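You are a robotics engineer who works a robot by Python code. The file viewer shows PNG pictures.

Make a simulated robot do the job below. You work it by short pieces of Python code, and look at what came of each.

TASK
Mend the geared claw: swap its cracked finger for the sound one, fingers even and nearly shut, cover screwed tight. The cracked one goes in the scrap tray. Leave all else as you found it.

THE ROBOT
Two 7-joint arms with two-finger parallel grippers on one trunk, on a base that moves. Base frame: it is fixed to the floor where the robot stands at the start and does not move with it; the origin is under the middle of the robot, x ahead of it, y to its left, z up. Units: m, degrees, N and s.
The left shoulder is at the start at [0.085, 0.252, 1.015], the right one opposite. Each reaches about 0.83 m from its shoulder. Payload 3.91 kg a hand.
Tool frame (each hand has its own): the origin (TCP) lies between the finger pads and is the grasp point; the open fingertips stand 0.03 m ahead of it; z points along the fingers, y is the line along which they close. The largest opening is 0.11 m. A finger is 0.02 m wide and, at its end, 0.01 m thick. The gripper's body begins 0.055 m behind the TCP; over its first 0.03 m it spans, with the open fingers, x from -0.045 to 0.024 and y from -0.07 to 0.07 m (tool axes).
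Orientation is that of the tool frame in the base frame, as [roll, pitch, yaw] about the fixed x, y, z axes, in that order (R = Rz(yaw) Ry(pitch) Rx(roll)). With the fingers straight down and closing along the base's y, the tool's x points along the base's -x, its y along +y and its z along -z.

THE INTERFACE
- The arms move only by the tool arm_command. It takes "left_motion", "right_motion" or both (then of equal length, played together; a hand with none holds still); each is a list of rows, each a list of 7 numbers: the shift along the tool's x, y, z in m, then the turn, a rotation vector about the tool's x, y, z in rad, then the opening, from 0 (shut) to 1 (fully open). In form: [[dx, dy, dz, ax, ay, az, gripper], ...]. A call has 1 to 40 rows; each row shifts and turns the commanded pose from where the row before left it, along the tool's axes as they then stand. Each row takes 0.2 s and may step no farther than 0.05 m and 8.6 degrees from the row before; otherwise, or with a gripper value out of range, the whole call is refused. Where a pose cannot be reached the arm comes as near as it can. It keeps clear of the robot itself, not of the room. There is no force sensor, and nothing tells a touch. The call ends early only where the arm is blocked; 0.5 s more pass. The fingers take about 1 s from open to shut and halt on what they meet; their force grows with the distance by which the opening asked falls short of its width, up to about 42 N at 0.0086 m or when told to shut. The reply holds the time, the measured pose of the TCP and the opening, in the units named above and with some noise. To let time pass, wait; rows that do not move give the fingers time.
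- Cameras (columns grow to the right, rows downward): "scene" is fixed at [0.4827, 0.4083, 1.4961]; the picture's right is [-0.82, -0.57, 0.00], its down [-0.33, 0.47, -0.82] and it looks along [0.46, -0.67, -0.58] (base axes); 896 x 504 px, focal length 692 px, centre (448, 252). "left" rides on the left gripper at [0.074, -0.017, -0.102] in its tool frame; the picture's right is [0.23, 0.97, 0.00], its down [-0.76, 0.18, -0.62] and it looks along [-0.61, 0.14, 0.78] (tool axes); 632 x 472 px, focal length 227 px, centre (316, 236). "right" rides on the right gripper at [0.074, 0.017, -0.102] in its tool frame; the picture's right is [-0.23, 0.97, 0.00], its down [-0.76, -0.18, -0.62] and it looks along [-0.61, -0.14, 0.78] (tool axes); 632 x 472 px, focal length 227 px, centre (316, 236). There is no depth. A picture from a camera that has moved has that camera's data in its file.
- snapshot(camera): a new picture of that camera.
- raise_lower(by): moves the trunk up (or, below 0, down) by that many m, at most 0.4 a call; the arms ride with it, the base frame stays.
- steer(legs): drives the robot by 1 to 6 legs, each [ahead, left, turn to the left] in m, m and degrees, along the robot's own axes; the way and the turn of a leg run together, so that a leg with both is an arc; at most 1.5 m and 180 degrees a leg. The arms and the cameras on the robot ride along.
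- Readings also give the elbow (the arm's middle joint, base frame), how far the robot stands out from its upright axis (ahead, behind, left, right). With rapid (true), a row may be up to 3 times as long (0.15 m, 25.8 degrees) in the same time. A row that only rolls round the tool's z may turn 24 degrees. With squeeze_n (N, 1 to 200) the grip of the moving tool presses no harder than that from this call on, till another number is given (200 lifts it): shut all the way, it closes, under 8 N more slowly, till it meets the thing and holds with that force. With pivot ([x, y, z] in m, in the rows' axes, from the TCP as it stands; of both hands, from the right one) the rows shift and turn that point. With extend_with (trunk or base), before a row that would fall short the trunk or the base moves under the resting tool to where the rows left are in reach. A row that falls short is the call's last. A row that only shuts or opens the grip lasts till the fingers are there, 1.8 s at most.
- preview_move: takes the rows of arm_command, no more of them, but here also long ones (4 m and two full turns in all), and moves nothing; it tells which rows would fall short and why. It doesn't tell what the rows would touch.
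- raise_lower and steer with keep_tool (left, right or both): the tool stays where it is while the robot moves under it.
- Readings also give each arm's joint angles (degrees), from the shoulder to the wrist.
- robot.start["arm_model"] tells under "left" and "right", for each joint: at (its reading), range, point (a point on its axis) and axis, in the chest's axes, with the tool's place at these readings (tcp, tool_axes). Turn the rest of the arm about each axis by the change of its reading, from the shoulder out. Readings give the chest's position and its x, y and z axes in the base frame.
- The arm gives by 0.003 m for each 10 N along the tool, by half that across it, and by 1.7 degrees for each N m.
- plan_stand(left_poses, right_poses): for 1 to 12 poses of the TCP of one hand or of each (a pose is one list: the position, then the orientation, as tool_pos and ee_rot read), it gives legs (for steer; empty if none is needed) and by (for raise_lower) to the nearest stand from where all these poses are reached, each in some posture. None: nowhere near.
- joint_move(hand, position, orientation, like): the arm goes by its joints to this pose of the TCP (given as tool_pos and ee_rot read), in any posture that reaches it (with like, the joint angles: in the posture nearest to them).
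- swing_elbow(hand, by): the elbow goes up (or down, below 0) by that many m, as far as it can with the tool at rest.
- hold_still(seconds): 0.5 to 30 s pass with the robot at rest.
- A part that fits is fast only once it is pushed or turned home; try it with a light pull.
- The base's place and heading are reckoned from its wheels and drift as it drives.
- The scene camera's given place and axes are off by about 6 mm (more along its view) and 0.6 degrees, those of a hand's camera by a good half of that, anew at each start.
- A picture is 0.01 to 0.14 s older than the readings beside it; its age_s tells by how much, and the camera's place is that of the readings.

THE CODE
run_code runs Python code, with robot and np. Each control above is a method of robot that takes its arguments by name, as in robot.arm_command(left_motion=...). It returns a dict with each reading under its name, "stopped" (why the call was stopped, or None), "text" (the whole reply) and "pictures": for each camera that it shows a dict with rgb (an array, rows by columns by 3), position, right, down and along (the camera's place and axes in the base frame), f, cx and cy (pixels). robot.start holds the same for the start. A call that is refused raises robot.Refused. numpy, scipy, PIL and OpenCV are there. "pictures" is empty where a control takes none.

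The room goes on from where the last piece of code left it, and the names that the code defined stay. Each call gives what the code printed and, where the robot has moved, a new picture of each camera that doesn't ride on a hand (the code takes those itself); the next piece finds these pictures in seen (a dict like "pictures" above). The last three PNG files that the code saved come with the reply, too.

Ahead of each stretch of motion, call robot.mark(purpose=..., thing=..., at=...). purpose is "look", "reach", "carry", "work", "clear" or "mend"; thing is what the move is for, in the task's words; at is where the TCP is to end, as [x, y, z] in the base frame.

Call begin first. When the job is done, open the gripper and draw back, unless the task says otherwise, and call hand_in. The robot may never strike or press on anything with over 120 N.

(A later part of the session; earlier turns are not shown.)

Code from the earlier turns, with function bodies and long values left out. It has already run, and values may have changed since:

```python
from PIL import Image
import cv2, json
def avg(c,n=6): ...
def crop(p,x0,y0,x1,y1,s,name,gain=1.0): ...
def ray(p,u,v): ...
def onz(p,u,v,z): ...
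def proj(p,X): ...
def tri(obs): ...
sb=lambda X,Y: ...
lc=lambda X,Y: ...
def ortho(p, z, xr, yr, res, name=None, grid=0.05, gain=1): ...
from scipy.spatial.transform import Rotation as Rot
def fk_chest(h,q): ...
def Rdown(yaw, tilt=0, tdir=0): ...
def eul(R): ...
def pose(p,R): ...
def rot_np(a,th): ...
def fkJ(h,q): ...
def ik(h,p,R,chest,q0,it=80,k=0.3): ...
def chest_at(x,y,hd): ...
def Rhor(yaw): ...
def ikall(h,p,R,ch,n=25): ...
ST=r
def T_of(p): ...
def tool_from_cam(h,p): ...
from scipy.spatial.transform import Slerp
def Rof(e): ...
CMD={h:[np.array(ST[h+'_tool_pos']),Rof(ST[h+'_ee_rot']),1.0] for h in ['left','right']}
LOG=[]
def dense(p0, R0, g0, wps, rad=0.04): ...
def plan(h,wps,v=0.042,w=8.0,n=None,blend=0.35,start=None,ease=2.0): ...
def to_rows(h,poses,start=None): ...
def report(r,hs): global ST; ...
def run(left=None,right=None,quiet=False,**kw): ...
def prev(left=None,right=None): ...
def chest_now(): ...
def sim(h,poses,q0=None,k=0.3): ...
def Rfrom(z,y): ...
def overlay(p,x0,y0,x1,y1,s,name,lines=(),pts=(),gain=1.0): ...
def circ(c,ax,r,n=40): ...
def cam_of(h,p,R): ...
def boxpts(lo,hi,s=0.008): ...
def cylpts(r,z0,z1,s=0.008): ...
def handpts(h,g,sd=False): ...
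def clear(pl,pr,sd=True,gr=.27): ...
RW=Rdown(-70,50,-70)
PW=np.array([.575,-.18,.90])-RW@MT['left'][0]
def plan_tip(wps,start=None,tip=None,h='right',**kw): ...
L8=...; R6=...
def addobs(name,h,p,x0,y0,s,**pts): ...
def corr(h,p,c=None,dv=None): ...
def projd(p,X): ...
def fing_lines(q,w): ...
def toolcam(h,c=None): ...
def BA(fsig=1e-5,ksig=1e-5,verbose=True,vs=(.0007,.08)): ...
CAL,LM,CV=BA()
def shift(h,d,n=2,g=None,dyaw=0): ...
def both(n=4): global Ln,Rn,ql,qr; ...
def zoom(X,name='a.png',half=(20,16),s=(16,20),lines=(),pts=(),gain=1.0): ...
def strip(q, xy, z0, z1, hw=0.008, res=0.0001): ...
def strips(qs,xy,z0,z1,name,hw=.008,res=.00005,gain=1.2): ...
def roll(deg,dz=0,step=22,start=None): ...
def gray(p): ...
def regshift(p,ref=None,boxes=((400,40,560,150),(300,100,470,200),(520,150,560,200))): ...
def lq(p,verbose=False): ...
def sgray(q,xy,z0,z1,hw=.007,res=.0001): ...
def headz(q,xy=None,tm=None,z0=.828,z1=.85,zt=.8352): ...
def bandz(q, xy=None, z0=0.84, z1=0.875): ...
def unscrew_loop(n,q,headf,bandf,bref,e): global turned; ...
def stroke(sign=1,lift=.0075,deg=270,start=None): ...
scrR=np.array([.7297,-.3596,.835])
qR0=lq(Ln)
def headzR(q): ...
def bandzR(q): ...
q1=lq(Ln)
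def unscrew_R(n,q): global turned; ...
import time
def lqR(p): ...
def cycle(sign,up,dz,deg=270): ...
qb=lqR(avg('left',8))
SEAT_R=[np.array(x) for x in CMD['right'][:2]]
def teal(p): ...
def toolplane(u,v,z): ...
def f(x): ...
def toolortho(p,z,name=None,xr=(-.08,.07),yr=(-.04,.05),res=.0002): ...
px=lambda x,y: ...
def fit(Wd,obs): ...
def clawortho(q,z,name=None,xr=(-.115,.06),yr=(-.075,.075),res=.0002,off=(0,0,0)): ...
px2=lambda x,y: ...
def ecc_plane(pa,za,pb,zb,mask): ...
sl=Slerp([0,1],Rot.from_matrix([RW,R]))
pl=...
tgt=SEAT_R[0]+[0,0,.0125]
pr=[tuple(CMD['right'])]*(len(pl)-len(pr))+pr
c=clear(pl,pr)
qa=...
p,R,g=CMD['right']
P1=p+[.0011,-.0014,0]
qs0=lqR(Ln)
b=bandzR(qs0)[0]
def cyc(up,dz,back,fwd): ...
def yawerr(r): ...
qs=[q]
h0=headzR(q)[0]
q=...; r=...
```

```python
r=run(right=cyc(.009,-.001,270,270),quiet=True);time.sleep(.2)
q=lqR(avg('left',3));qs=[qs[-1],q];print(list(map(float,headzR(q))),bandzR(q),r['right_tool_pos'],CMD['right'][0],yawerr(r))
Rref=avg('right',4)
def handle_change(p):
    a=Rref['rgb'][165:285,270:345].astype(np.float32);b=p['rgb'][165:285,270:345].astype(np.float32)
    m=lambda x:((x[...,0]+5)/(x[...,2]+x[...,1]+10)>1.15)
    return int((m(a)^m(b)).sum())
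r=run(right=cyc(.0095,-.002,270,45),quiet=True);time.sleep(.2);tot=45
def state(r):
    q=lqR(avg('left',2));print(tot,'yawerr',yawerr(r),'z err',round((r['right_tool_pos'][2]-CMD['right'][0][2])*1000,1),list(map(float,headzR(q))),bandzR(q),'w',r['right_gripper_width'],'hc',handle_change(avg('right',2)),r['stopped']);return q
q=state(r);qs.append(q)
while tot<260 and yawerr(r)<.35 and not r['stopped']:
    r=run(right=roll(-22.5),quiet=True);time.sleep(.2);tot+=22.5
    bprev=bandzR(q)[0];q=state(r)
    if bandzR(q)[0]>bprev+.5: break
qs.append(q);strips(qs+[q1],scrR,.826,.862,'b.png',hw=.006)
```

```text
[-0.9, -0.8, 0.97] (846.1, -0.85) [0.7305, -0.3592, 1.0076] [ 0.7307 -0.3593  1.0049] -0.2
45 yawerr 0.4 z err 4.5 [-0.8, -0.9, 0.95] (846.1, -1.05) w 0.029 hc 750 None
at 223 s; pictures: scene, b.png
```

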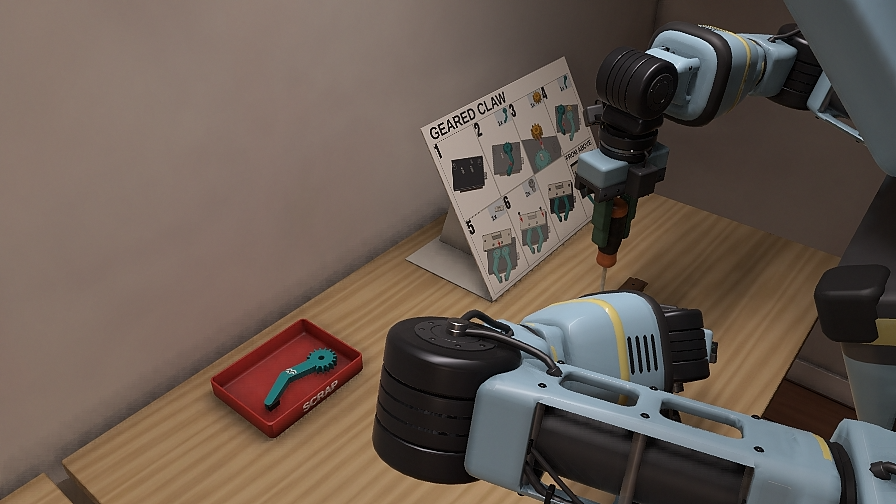

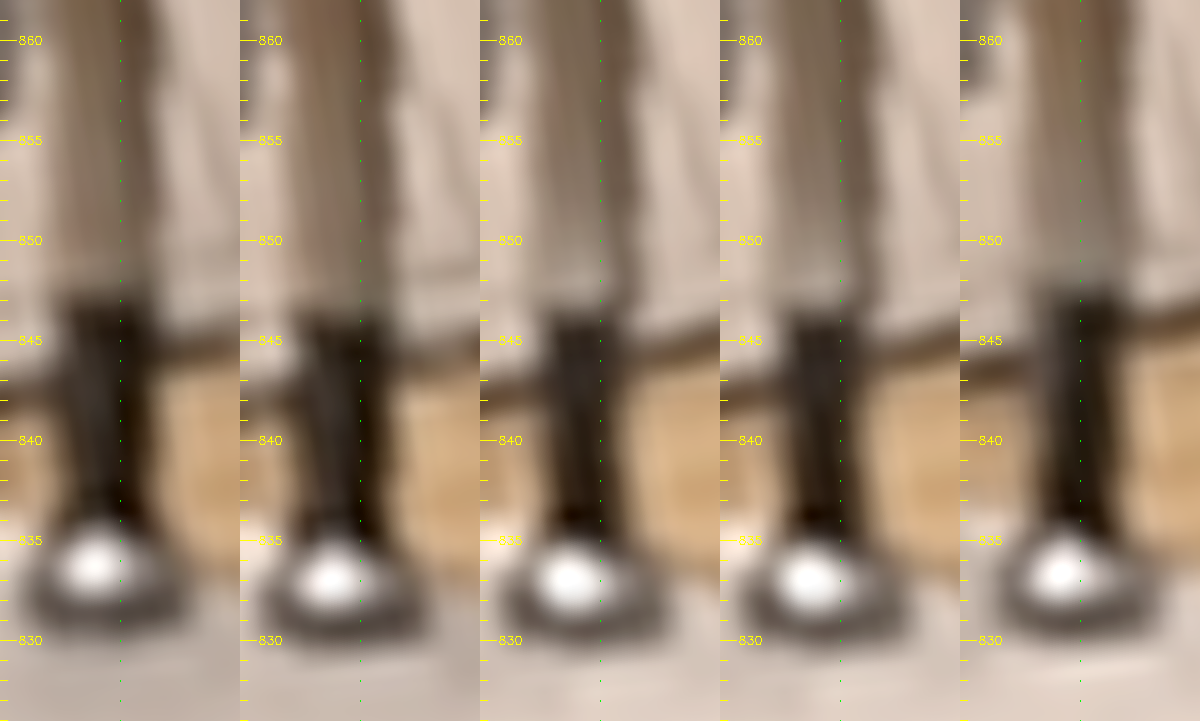

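```python
def camyaw(p):
    t,R=tool_from_cam('right',p);return round(float(np.degrees(Rot.from_matrix(R@CMD['right'][1].T).as_rotvec()[2])),2)
Ra=avg('right',3);print('now',camyaw(Ra),ST['right_joint angles'])
pics_=[Rref,Ra]
for k in range(2):
    r=run(right=roll(-12),quiet=True);time.sleep(.3);tot+=12
    q=state(r);Rb=avg('right',3);print('   cam',camyaw(Rb),r['right_joint angles']);pics_.append(Rb)
    if yawerr(r)>1.0 or r['stopped']: break
Image.fromarray(np.hstack([cv2.resize(np.clip(255*(p['rgb'][130:290,265:355]/255.)**.7,0,255).astype(np.uint8),None,fx=4,fy=4,interpolation=cv2.INTER_CUBIC) for p in pics_])).save('a.png')
```

```text
now 0.39 [123.2, 33.2, -85.7, 105.9, 96.6, -96.1, -86.0]
57 yawerr 0.4 z err 3.6 [-0.8, -0.8, 0.97] (846.0, -0.75) w 0.029 hc 1099 None
   cam 0.18 [123.7, 33.1, -86.8, 105.6, 97.0, -95.4, -74.2]
69 yawerr 0.2 z err 3.7 [-0.8, -0.9, 0.97] (846.0, -0.75) w 0.029 hc 1306 None
   cam 0.19 [123.6, 33.4, -86.7, 106.0, 96.8, -95.2, -62.0]
at 224 s; pictures: scene, a.png
```

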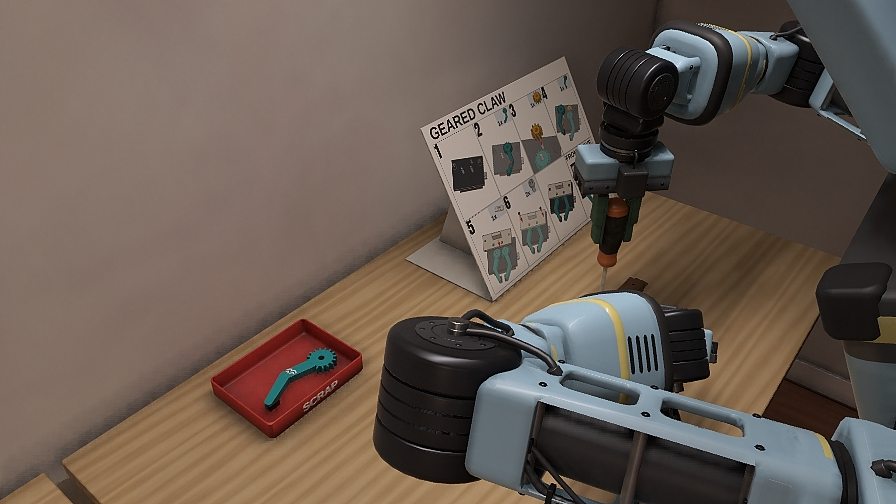

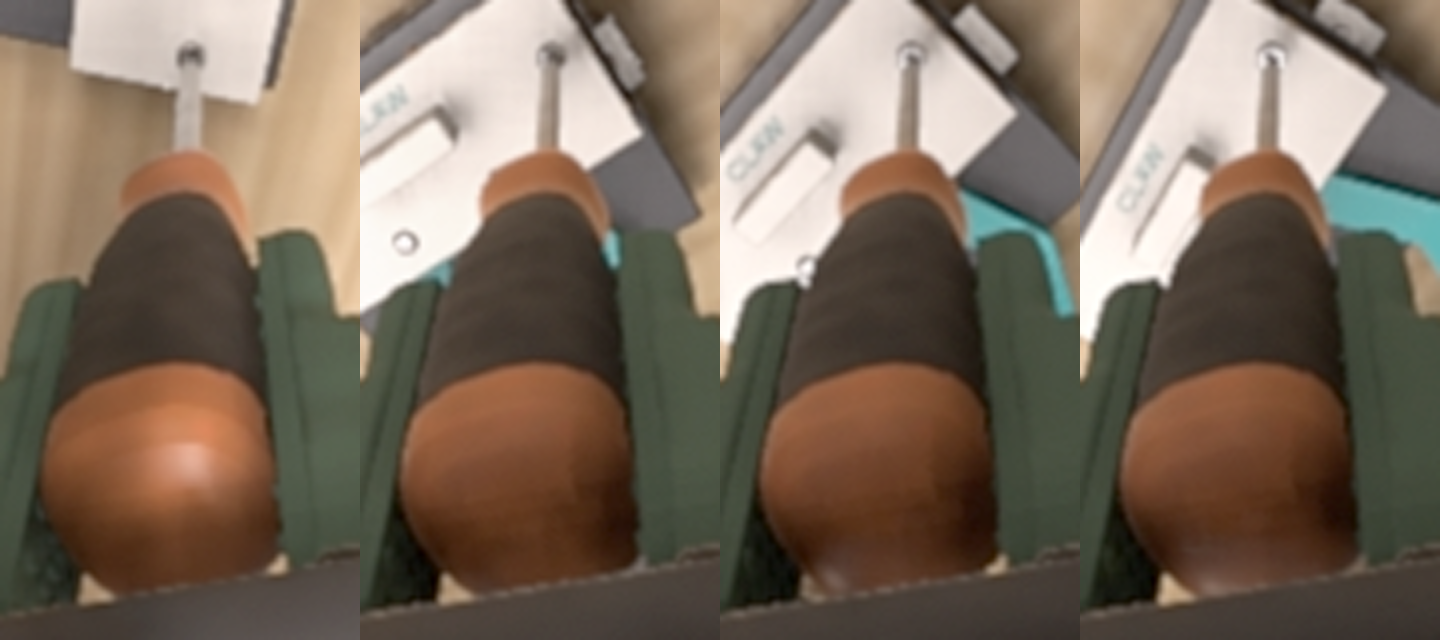

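```python
def hgrad(p):
    g=np.log(p['rgb'][160:280,272:340].astype(np.float32)+8);c=g[...,0]-g[...,2];return c-c.mean()
def hslip(p,ref):
    a=hgrad(p)[10:100,18:55];b=hgrad(ref)[10:100,18:55];return round(float(np.corrcoef(a.ravel(),b.ravel())[0,1]),3)
pics_=[Rb];qs=[q];rec=[]
while tot<290:
    r=run(right=roll(-22),quiet=True);time.sleep(.25);tot+=22
    q=lqR(avg('left',2));Rb=avg('right',2);qs.append(q);pics_.append(Rb)
    ye=(yawerr(r)+camyaw(Rb))/2;b=bandzR(q)
    print(tot,yawerr(r),camyaw(Rb),'zerr',round((r['right_tool_pos'][2]-CMD['right'][0][2])*1000,1),list(map(float,headzR(q))),b,r['right_gripper_width'],hslip(Rb,pics_[0]),r['stopped'])
    if ye>.7 or b[0]>846.6 or r['stopped'] or abs(r['right_gripper_width']-.029)>.0002 or hslip(Rb,pics_[0])<.95: break
sel=pics_[:1]+pics_[-3:]
Image.fromarray(np.hstack([cv2.resize(np.clip(255*(p['rgb'][130:290,265:355]/255.)**.7,0,255).astype(np.uint8),None,fx=4,fy=4,interpolation=cv2.INTER_CUBIC) for p in sel])).save('a.png')
strips(qs[-6:],scrR,.826,.862,'b.png',hw=.006)
```

```text
91 -0.0 0.12 zerr 3.6 [-0.9, -0.7, 0.97] (846.3, -0.85) 0.029 0.983 None
113 0.3 0.38 zerr 4.3 [-1.0, -0.8, 0.95] (845.9, -0.3) 0.029 0.96 None
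135 0.2 0.24 zerr 4.2 [-1.3, -1.0, 0.95] (845.7, -0.95) 0.029 0.924 None
at 226 s; pictures: scene, a.png, b.png
```

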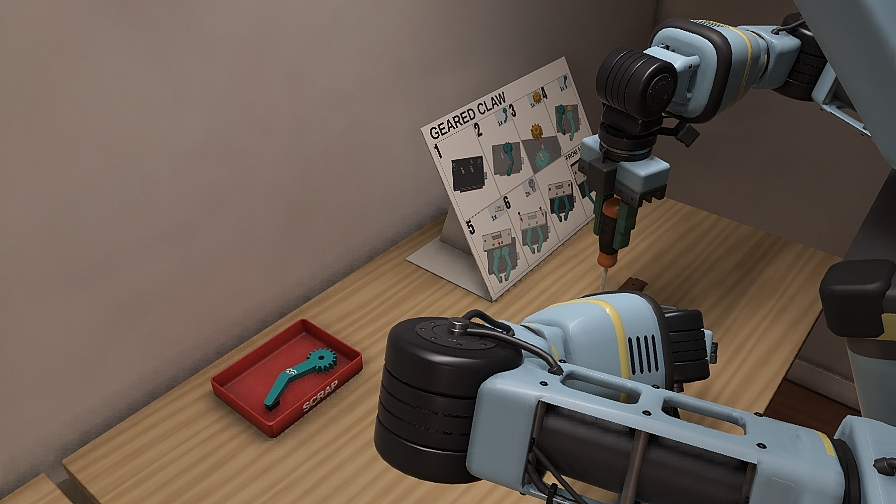

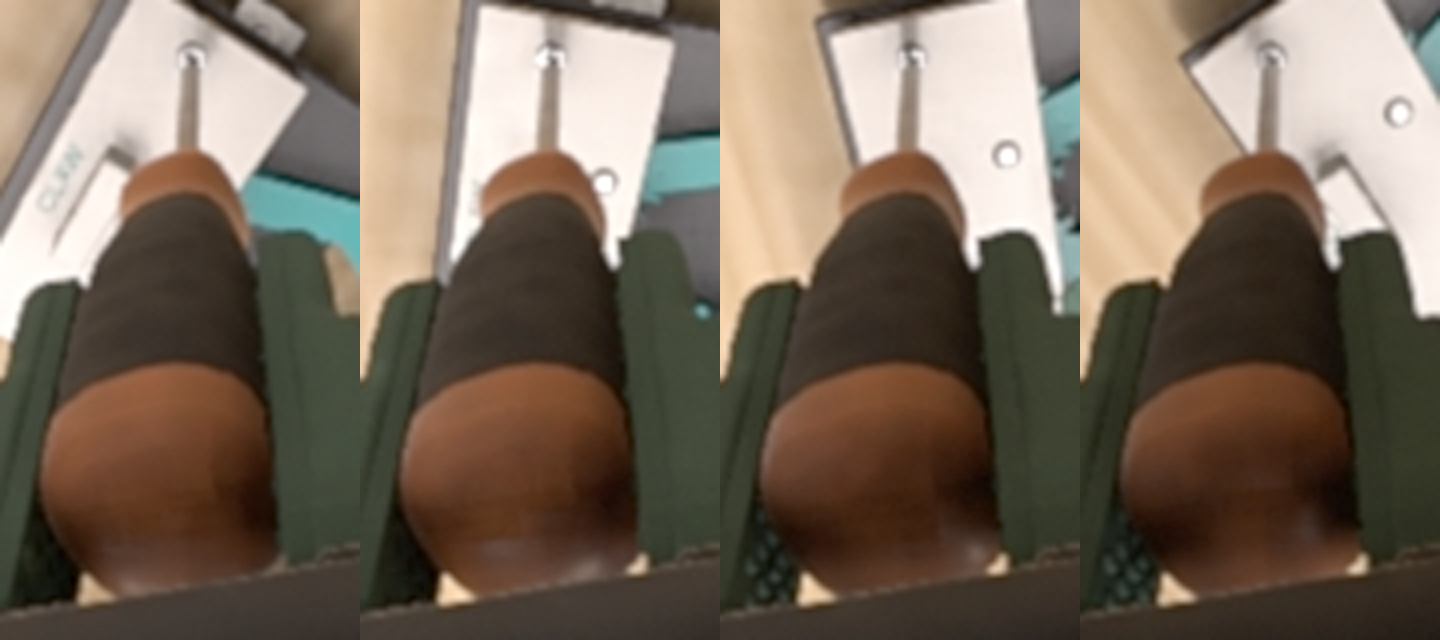

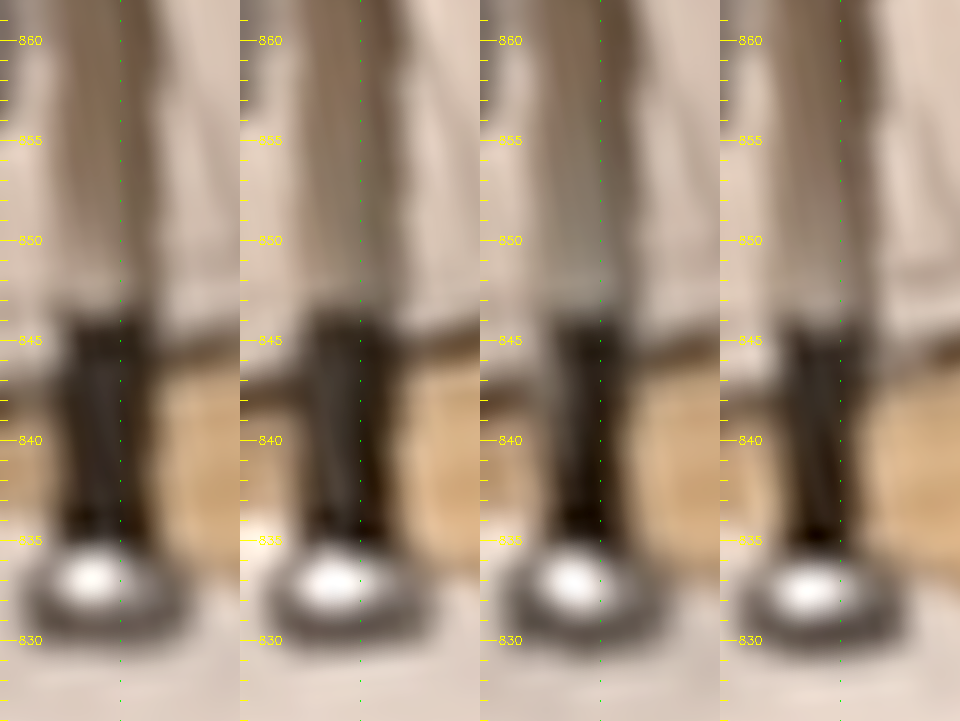

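```python
pics_=[Rb];qs=[q]
while tot<290:
    r=run(right=roll(-22),quiet=True);time.sleep(.25);tot+=22
    q=lqR(avg('left',2));Rb=avg('right',2);qs.append(q);pics_.append(Rb)
    ye=(yawerr(r)+camyaw(Rb))/2;b=bandzR(q)
    print(tot,yawerr(r),camyaw(Rb),'zerr',round((r['right_tool_pos'][2]-CMD['right'][0][2])*1000,1),list(map(float,headzR(q))),b,r['right_gripper_width'],hslip(Rb,pics_[-2]),r['stopped'])
    if ye>.65 or b[0]>846.5 or r['stopped'] or abs(r['right_gripper_width']-.029)>.0002 or hslip(Rb,pics_[-2])<.95: break
sel=pics_[:1]+pics_[-3:]
Image.fromarray(np.hstack([cv2.resize(np.clip(255*(p['rgb'][130:290,265:355]/255.)**.7,0,255).astype(np.uint8),None,fx=4,fy=4,interpolation=cv2.INTER_CUBIC) for p in sel])).save('a.png')
strips(qs[-6:],scrR,.826,.862,'b.png',hw=.006)
```

```text
157 0.3 0.36 zerr 4.2 [-1.2, -0.8, 0.94] (845.8, -0.85) 0.029 0.938 None
at 227 s; pictures: scene, a.png, b.png
```

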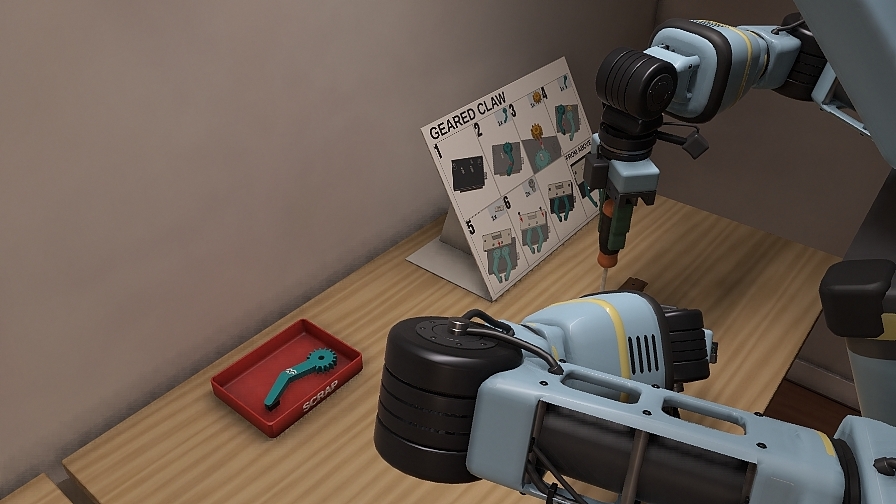

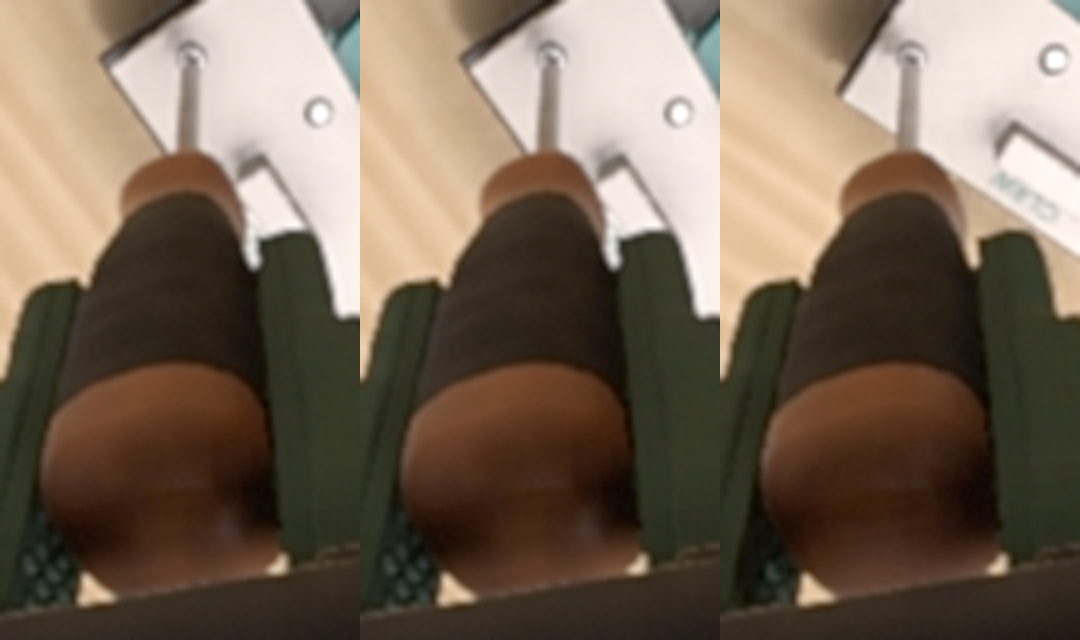

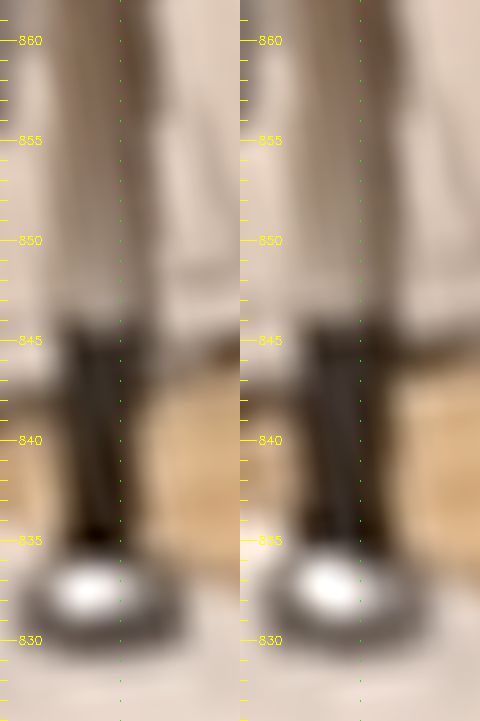

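```python
def hcurve(p):
    f=p['rgb'].astype(np.float32)+4;c=np.log(f[...,0]/f[...,1]);out=[]
    for u in range(286,328):
        col=c[210:240,u];d=np.diff(cv2.GaussianBlur(col[:,None],(0,0),.8)[:,0]);d=np.clip(d,0,None)**3;out.append((d*np.arange(len(d))).sum()/d.sum())
    return np.array(out)
HC0=hcurve(Rref)
def hslip2(p): return round(float(np.sqrt(((hcurve(p)-HC0)**2).mean())),2)
print([hslip2(p) for p in (Ra,Rb,R6)])
pics_=[Rb];qs=[q]
while tot<290:
    r=run(right=roll(-22),quiet=True);time.sleep(.25);tot+=22
    q=lqR(avg('left',2));Rb=avg('right',2);qs.append(q);pics_.append(Rb)
    ye=(yawerr(r)+camyaw(Rb))/2;b=bandzR(q)
    print(tot,yawerr(r),camyaw(Rb),'zerr',round((r['right_tool_pos'][2]-CMD['right'][0][2])*1000,1),list(map(float,headzR(q))),b,r['right_gripper_width'],hslip2(Rb),r['stopped'])
    if ye>.65 or b[0]>846.5 or r['stopped'] or abs(r['right_gripper_width']-.029)>.0002 or hslip2(Rb)>.8: break
sel=pics_[:1]+pics_[-3:]
Image.fromarray(np.hstack([cv2.resize(np.clip(255*(p['rgb'][130:290,265:355]/255.)**.7,0,255).astype(np.uint8),None,fx=4,fy=4,interpolation=cv2.INTER_CUBIC) for p in sel])).save('a.png')
strips(qs[-6:],scrR,.826,.862,'b.png',hw=.006)
```

```text
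[0.2, 0.27, 0.85]
179 0.4 0.35 zerr 4.1 [-0.9, -0.7, 0.96] (846.0, -0.9) 0.029 0.43 None
201 -0.1 0.04 zerr 4.5 [-1.1, -0.8, 0.94] (845.8, -0.2) 0.029 0.22 None
223 -0.2 -0.1 zerr 3.9 [-1.3, -0.9, 0.96] (845.6, -1.0) 0.029 0.17 None
245 -0.1 -0.07 zerr 3.7 [-1.2, -0.9, 0.94] (845.7, -0.9) 0.029 0.14 None
267 0.2 0.21 zerr 3.7 [-1.1, -0.7, 0.96] (845.7, -1.0) 0.029 0.16 None
Traceback (most recent call last):
  File "code69", line 12, in <module>
    q=lqR(avg('left',2));Rb=avg('right',2);qs.append(q);pics_.append(Rb)
  File "code40", line 3, in lqR
    W,cc=regshift(p,boxes=((300,100,470,176),(385,176,470,200),(290,150,350,190)));q=dict(CV['L8']);q['rgb']=cv2.warpAffine(p['rgb'],W,(632,472),flags=cv2.INTER_CUBIC|cv2.WARP_INVERSE_MAP);return q
         ~~~~~~~~^^^^^^^^^^^^^^^^^^^^^^^^^^^^^^^^^^^^^^^^^^^^^^^^^^^^^^^^^^^^^^^^^
  File "code32", line 11, in regshift
    cc,W=cv2.findTransformECC(f(gray(ref)),f(gray(p)),W,cv2.MOTION_EUCLIDEAN,(3,100,1e-6),m,3)
         ~~~~~~~~~~~~~~~~~~~~^^^^^^^^^^^^^^^^^^^^^^^^^^^^^^^^^^^^^^^^^^^^^^^^^^^^^^^^^^^^^^^^^
cv2.error: OpenCV(4.12.0) /io/opencv/modules/video/src/ecc.cpp:589: error: (-7:Iterations do not converge) The algorithm stopped before its convergence. The correlation is going to be minimized. Images may be uncorrelated or non-overlapped in function 'findTransformECC'
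at 230 s; pictures: scene
```

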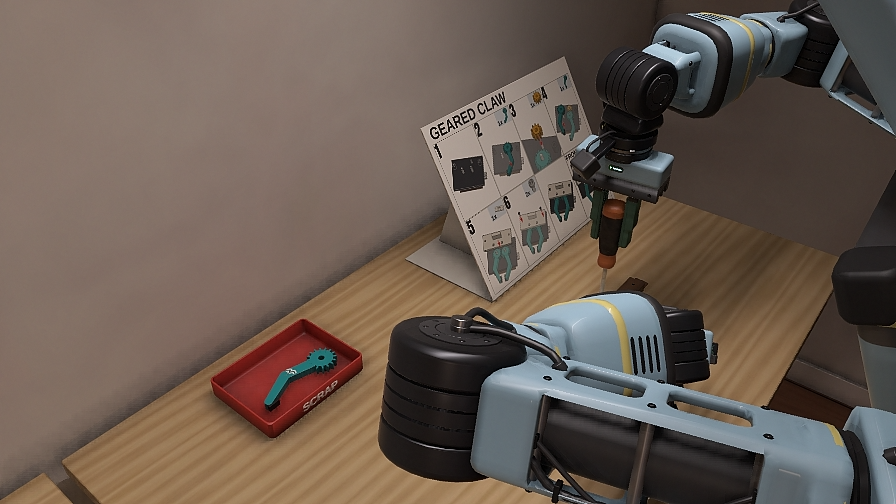

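```python
print(r['text']);print(yawerr(r))
for l in LOG[-8:]: print(l[0]['time'],l[0]['chest position'],l[0]['left_tool_pos'],l[0]['right_joint angles'])
both(4);crop(Ln,0,0,632,400,2,'a.png');zoom(scrR,'b.png',half=(20,16),s=(16,20));print(camyaw(Rn),hslip2(Rn))
```

```text
time: 230.3
left_tool_pos: [0.6323, -0.2928, 0.8923]
left_ee_rot: [-179.7, 50.0, 110.4]
left_gripper_width: 0.1096
left_joint angles: [115.8, 20.6, -116.4, 127.0, -159.3, 41.6, -104.3]
left_elbow: [0.6715, 0.1164, 1.1319]
right_tool_pos: [0.7295, -0.36, 1.0066]
right_ee_rot: [-179.9, 0.1, 91.3]
right_gripper_width: 0.029
right_joint angles: [126.8, 33.0, -94.8, 105.5, 99.1, -88.8, 156.9]
right_elbow: [0.5907, -0.6324, 1.1973]
right joints allow a turn about the tool's z of: [10.0, -330.0]
trunk travel left (down, up): [-0.399, 0.115]
robot x, y, heading: [0.2658, -0.1996, -4.1]
stands out: [0.532, 0.288, 0.416, 0.472]
chest position: [0.3082, -0.2051, 1.1534]
chest axes: [[0.8974, -0.0597, -0.4372], [0.0664, 0.9978, 0.0], [0.4362, -0.029, 0.8994]]
0.3
225.9 [0.3108, -0.2047, 1.1431] [0.6333, -0.2932, 0.8934] [125.1, 33.1, -89.5, 105.7, 97.9, -93.5, 3.8]
226.5 [0.3109, -0.2048, 1.143] [0.6334, -0.2933, 0.8938] [125.1, 33.1, -89.5, 105.7, 97.9, -93.5, 25.8]
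227.2 [0.3128, -0.2049, 1.1377] [0.6329, -0.2935, 0.8942] [128.1, 33.1, -91.4, 105.7, 99.9, -92.4, 47.5]
227.8 [0.3127, -0.2048, 1.1378] [0.6329, -0.2935, 0.8938] [128.3, 33.0, -91.7, 105.8, 99.9, -92.2, 70.0]
228.4 [0.3092, -0.2052, 1.1447] [0.6339, -0.2934, 0.8934] [127.4, 32.9, -92.6, 105.7, 99.3, -91.2, 92.0]
229.0 [0.3092, -0.2052, 1.1446] [0.634, -0.2933, 0.8938] [127.5, 33.3, -92.7, 105.8, 99.5, -90.8, 113.7]
229.7 [0.3114, -0.2054, 1.1425] [0.6343, -0.2934, 0.8939] [128.9, 33.2, -94.1, 106.1, 100.2, -89.7, 135.5]
230.3 [0.3082, -0.2051, 1.1534] [0.6323, -0.2928, 0.8923] [126.8, 33.0, -94.8, 105.5, 99.1, -88.8, 156.9]
tip by right cam pose [ 0.7299 -0.3591  0.8335]
crop 355 169 scale 16
crop 297 129 scale 20
0.33 0.14
at 230 s; pictures: a.png, b.png
```

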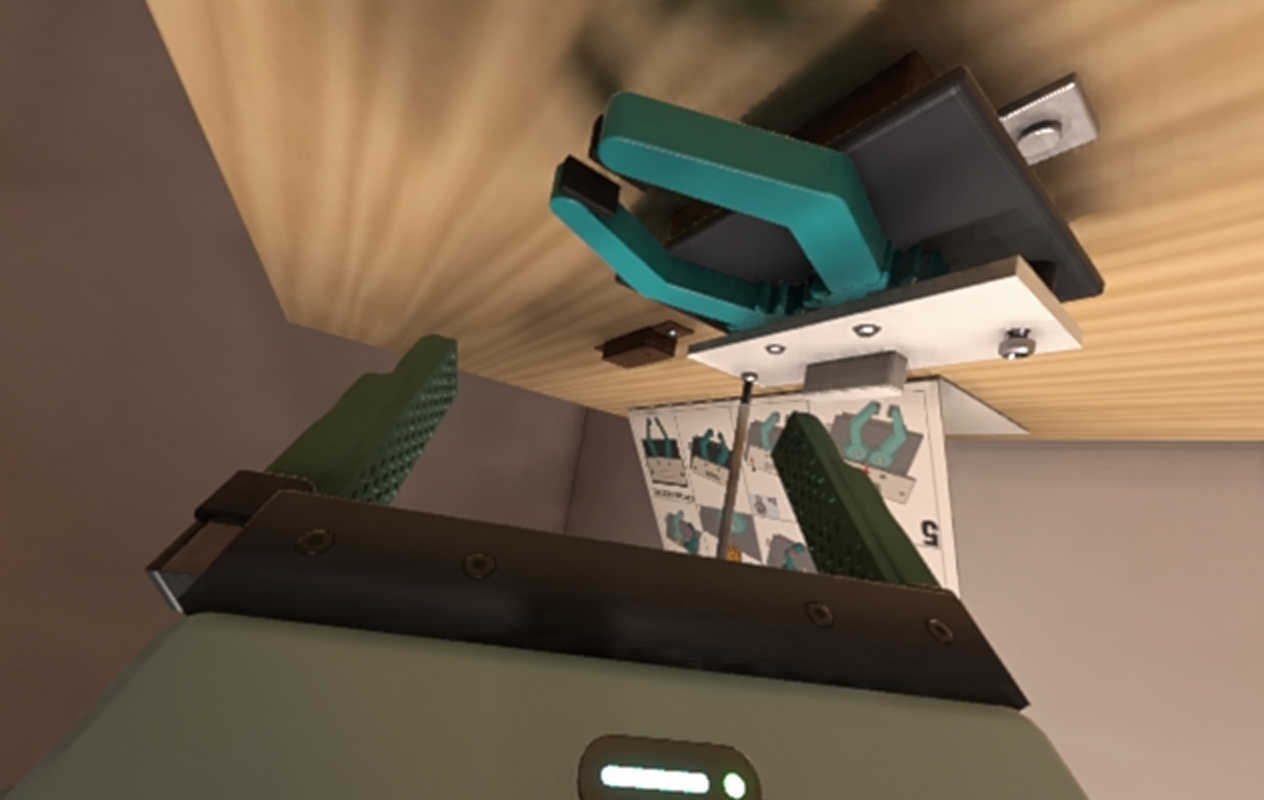

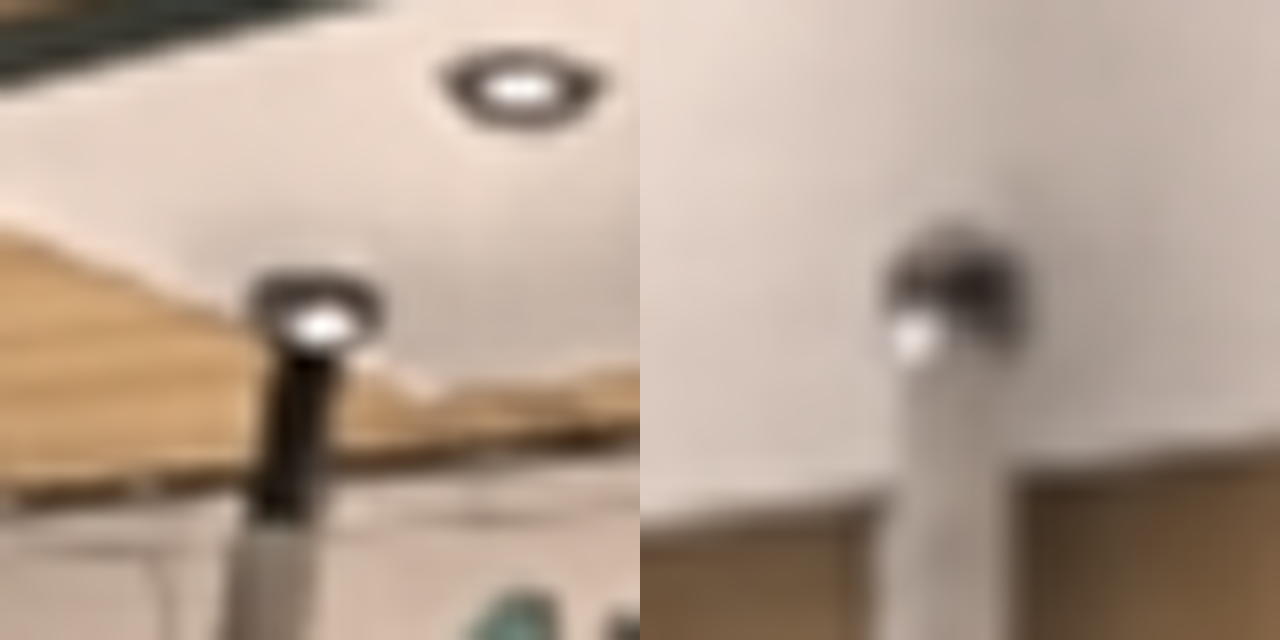

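```python
def regshift(p,ref=None,boxes=((400,40,560,150),(300,100,470,200),(520,150,560,200))):
    ref=L8 if ref is None else ref
    m=np.zeros((472,632),np.uint8)
    for b in boxes: m[b[1]:b[3],b[0]:b[2]]=1
    W=np.eye(2,3,dtype=np.float32)
    for s1,s2 in ((3,10),(1.5,6),(0,3)):
        f=lambda g:(lambda a:(cv2.GaussianBlur(a,(0,0),s1) if s1 else a)-cv2.GaussianBlur(a,(0,0),s2))(np.log(g+15))
        cc,W=cv2.findTransformECC(f(gray(ref)),f(gray(p)),W,cv2.MOTION_AFFINE,(3,60,1e-6),m,3)
    return W,cc
Lref=L8
def lqR(p):
    # register on the cover's right half only
    W,cc=regshift(p,boxes=((338,160,470,180),(386,176,460,198),(338,160,366,186)));q=dict(CV['L8']);q['rgb']=cv2.warpAffine(p['rgb'],W,(632,472),flags=cv2.INTER_CUBIC|cv2.WARP_INVERSE_MAP);return q
q=lqR(Ln);print(headzR(q),bandzR(q));qs=[q1,q]
def true_yaw(p,ref):
    # rotation of the scene about the tool's axis between two right pictures, from table texture and cover
    tcR=toolcam('right');xs=np.arange(.07,-.07,-.0005);X,Y=np.meshgrid(xs,-xs,indexing='ij')
    def o(pp):
        uv=proj(tcR,np.stack([X,Y,np.full_like(X,.176)],-1))-.5;return cv2.remap(gray(pp),uv[...,0].astype(np.float32),uv[...,1].astype(np.float32),cv2.INTER_CUBIC)
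    return o(p),o(ref)
Rl0=Rn;y0=(yawerr(r),camyaw(Rn),r['right_joint angles'][6])
p,R,g=CMD['right'];r=run(right=[(p+[0,0,.006],R,g),(p+[0,0,.0115],R,g)],quiet=True);time.sleep(.4)
both(5);print(y0,(yawerr(r),camyaw(Rn),r['right_joint angles'][6]))
q=lqR(Ln);print(headzR(q),bandzR(q));qs+=[q,qR0]
strips(qs,scrR,.826,.862,'b.png',hw=.007);zoom(scrR,'a.png',half=(20,16),s=(16,20))
```

```text
(np.float64(0.5), np.float64(0.3), 0.97) (848.7, 0.75)
tip by right cam pose [ 0.7306 -0.3586  0.841 ]
(0.3, 0.33, 156.9) (0.1, 0.12, 157.5)
(np.float64(-0.2), np.float64(0.0), 0.95) (856.2, -0.45)
crop 355 168 scale 16
crop 297 128 scale 20
at 231 s; pictures: scene, b.png, a.png
```

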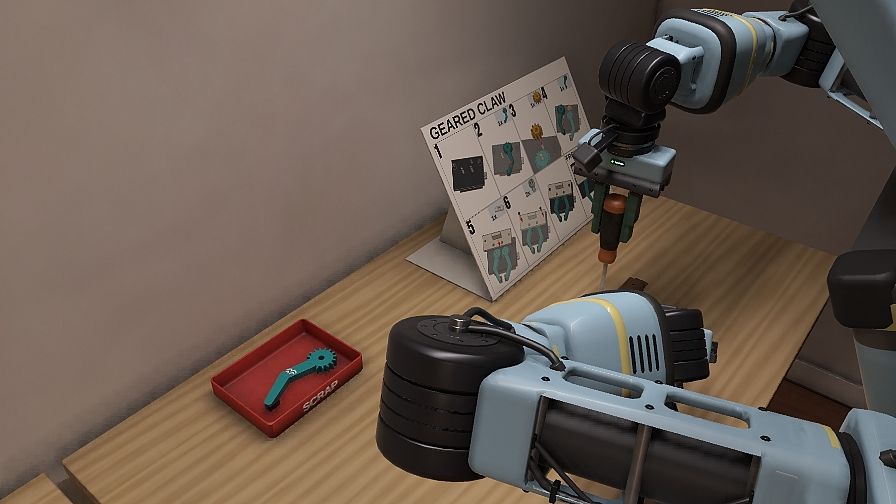

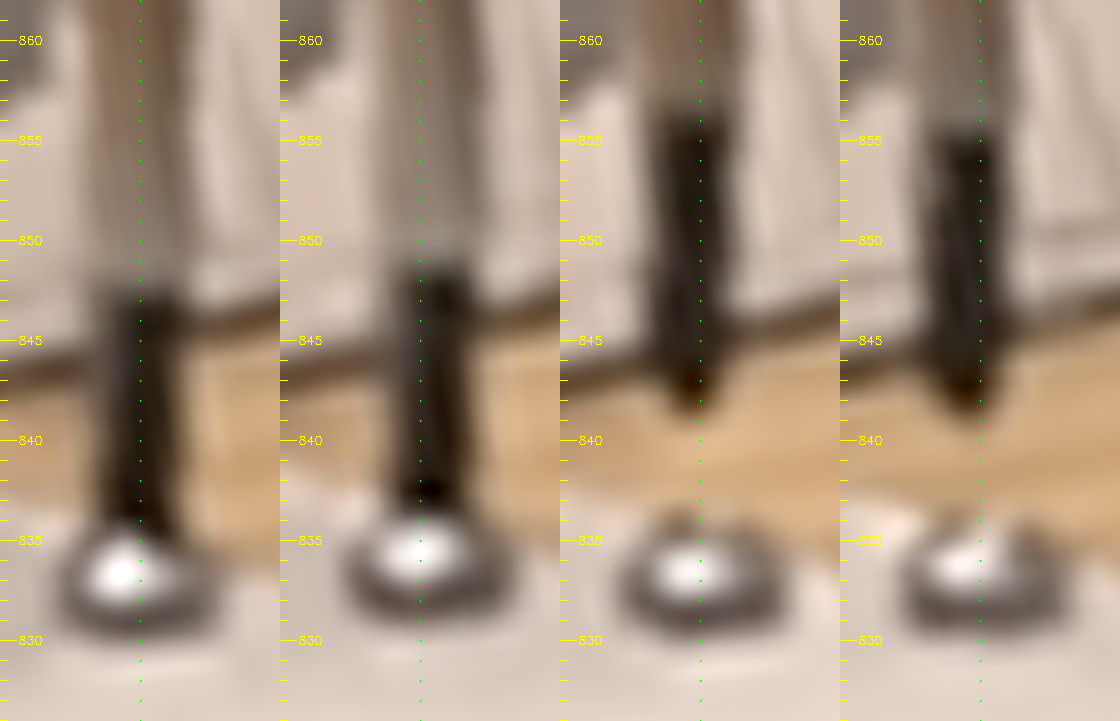

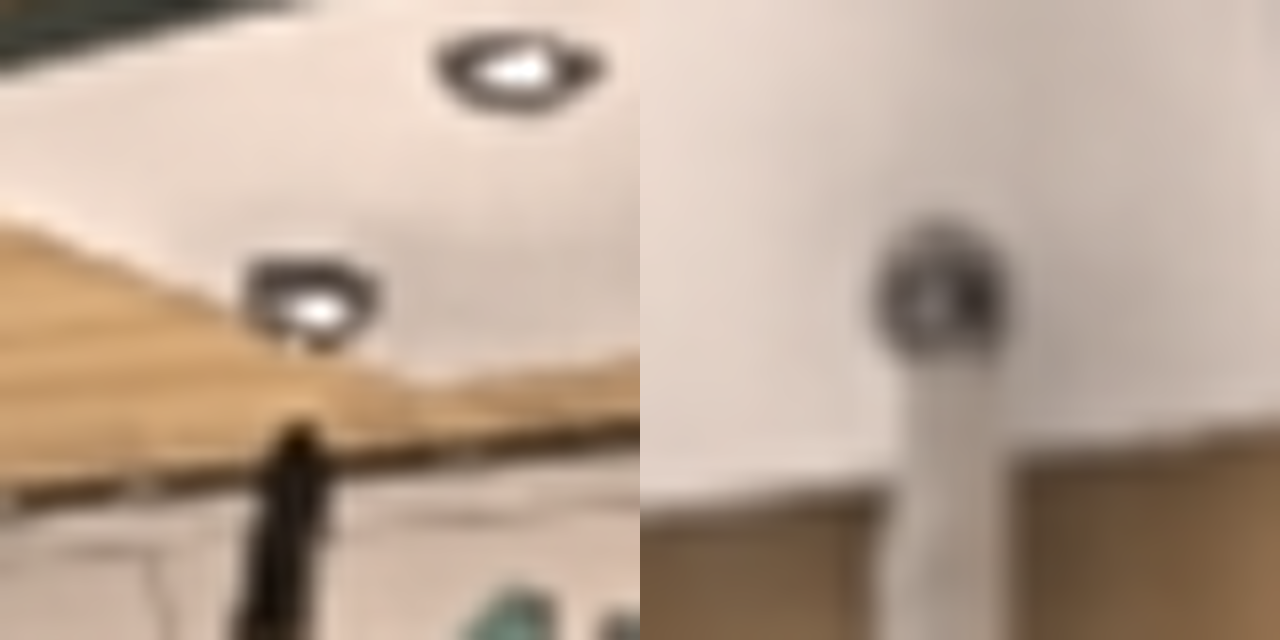

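```python
def cur_yaw(): 
    x=-CMD['right'][1][:,0];return np.degrees(np.arctan2(x[1],x[0]))
print(cur_yaw())
a=roll(304,step=23.5);p,R,g=a[-1];a+=[(p+[0,0,-.006],R,g),(p+[0,0,-.0122],R,g)]
r=run(right=a,quiet=True);time.sleep(.3)
qs=[];rows=[]
def meas(r,tag):
    q=lqR(avg('left',3));Rb=avg('right',2);hz=headzR(q);b=bandzR(q)
    print(tag,'yaw %.0f'%(cur_yaw()%360),'lag',yawerr(r),camyaw(Rb),'zerr',round((r['right_tool_pos'][2]-CMD['right'][0][2])*1000,1),'head',float(hz[0]),'band-head %.1f'%(b[0]-hz[0]),'slip',hslip2(Rb),r['stopped']);qs.append(q);return b[0]-hz[0],(yawerr(r)+camyaw(Rb))/2
d,ye=meas(r,0);dmin=d
for k in range(5):
    r=run(right=roll(-10),quiet=True);time.sleep(.3);d,ye=meas(r,k+1)
    if (d>dmin+.6) or ye>1.0 or r['stopped']: break
    dmin=min(d,dmin)
strips(qs,scrR,.826,.862,'b.png',hw=.006)
```

```text
-88.99999999999999
0 yaw 215 lag -0.0 0.02 zerr 5.3 head -0.1 band-head 849.0 slip 0.18 None
1 yaw 205 lag 0.2 0.38 zerr 5.3 head 0.2 band-head 848.8 slip 0.14 None
2 yaw 195 lag -0.0 0.17 zerr 5.0 head -0.2 band-head 848.3 slip 0.18 None
3 yaw 185 lag 0.3 0.22 zerr 4.2 head -0.2 band-head 848.1 slip 0.18 None
4 yaw 175 lag 0.4 0.39 zerr 4.2 head -0.2 band-head 848.0 slip 0.15 None
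5 yaw 165 lag 0.6 0.57 zerr 4.2 head 0.1 band-head 847.9 slip 0.22 None
at 237 s; pictures: scene, b.png
```

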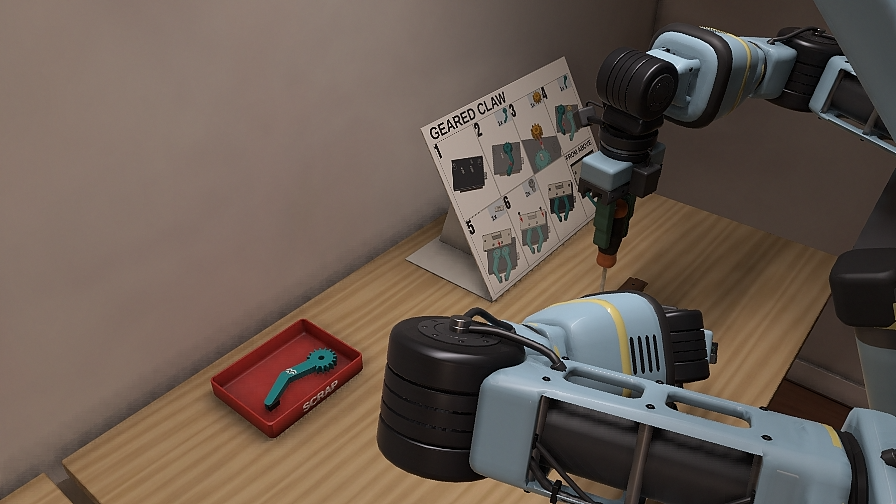

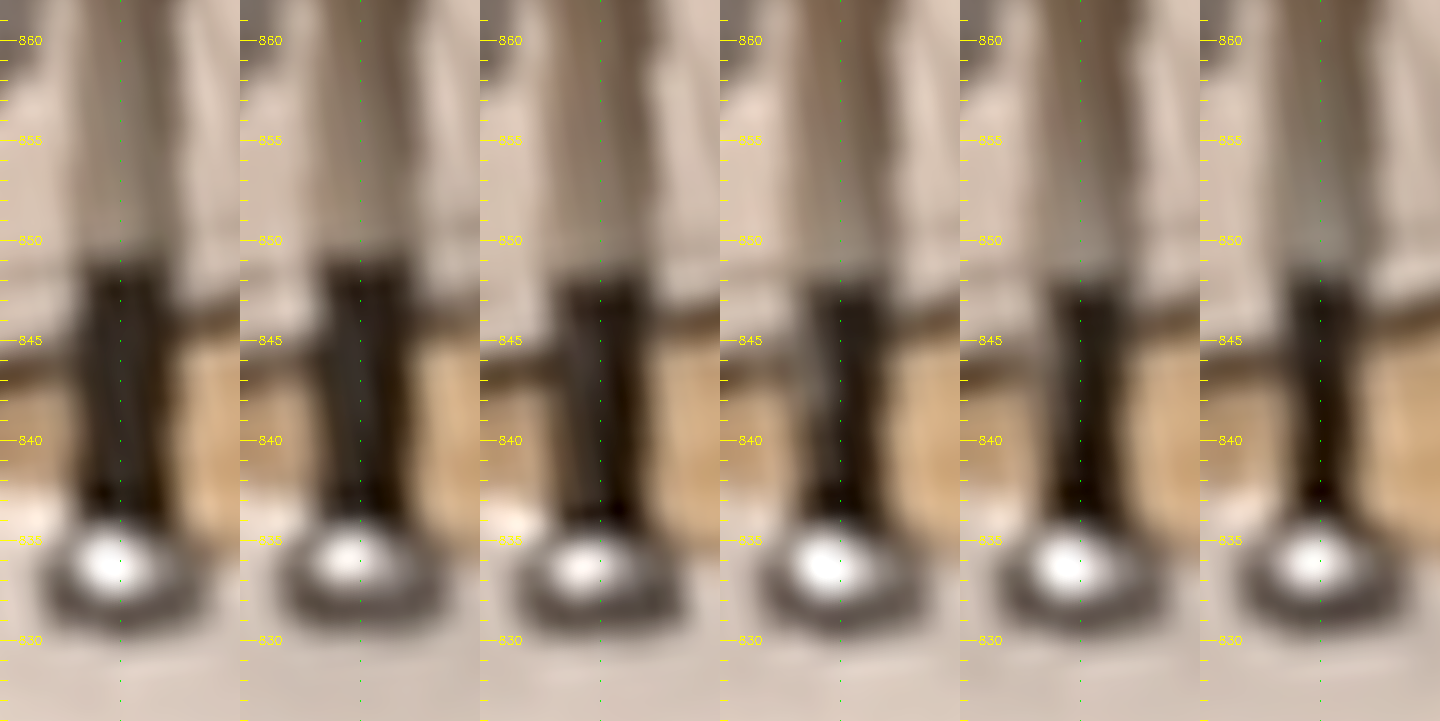

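```python
qs=[qs[-1]];dmin=847.95
for k in range(8):
    r=run(right=roll(-12),quiet=True);time.sleep(.3);d,ye=meas(r,k+1)
    if (d>dmin+.6) or ye>1.0 or r['stopped'] or hslip2(avg('right',2))>.8: break
strips(qs[-6:],scrR,.826,.862,'b.png',hw=.006)
```

```text
1 yaw 153 lag 0.4 0.54 zerr 4.2 head -0.1 band-head 847.6 slip 0.16 None
2 yaw 141 lag 0.6 0.65 zerr 4.2 head -0.1 band-head 847.6 slip 0.19 None
3 yaw 129 lag 0.4 0.56 zerr 4.2 head -0.1 band-head 847.2 slip 0.18 None
4 yaw 117 lag 0.7 0.74 zerr 5.4 head -0.2 band-head 848.0 slip 0.18 None
5 yaw 105 lag 0.6 0.53 zerr 5.4 head -0.1 band-head 847.9 slip 0.29 None
6 yaw 93 lag 0.8 0.61 zerr 5.4 head -0.2 band-head 847.4 slip 0.21 None
7 yaw 81 lag 1.2 1.12 zerr 5.4 head -0.2 band-head 847.9 slip 0.27 None
at 242 s; pictures: scene, b.png
```

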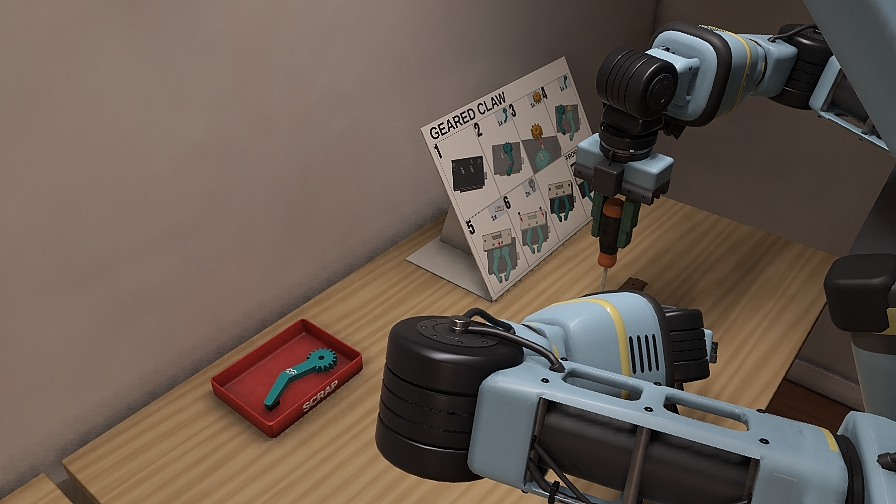

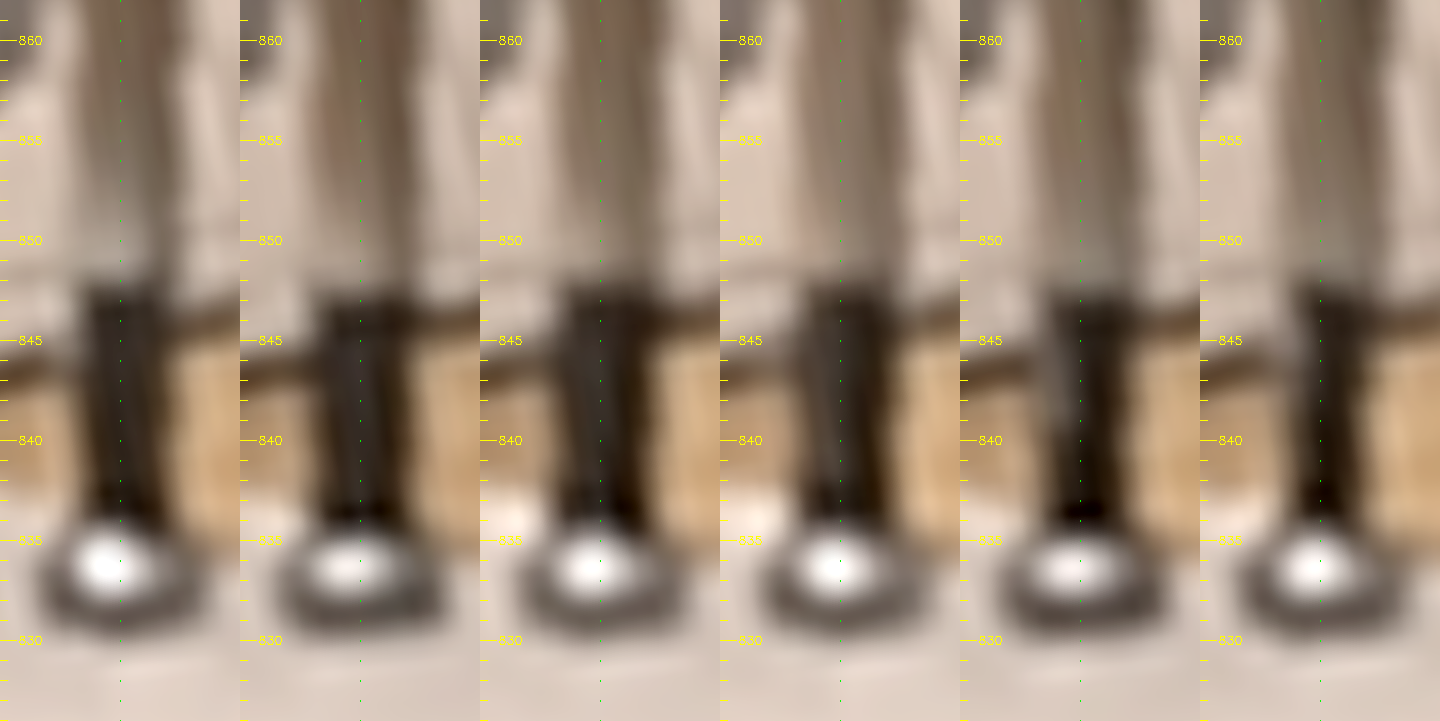

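```python
qs=[qs[-1]]
r=run(right=roll(-8),quiet=True);time.sleep(.3);d,ye=meas(r,1)
if ye<1.3 and d<848.5:
    r=run(right=roll(-10),quiet=True);time.sleep(.3);d,ye=meas(r,2)
strips(qs,scrR,.826,.862,'b.png',hw=.006)
```

```text
1 yaw 73 lag 0.9 0.93 zerr 5.4 head -0.2 band-head 847.9 slip 0.23 None
2 yaw 63 lag 0.8 0.9 zerr 3.6 head -0.2 band-head 848.0 slip 0.28 None
at 243 s; pictures: scene, b.png
```

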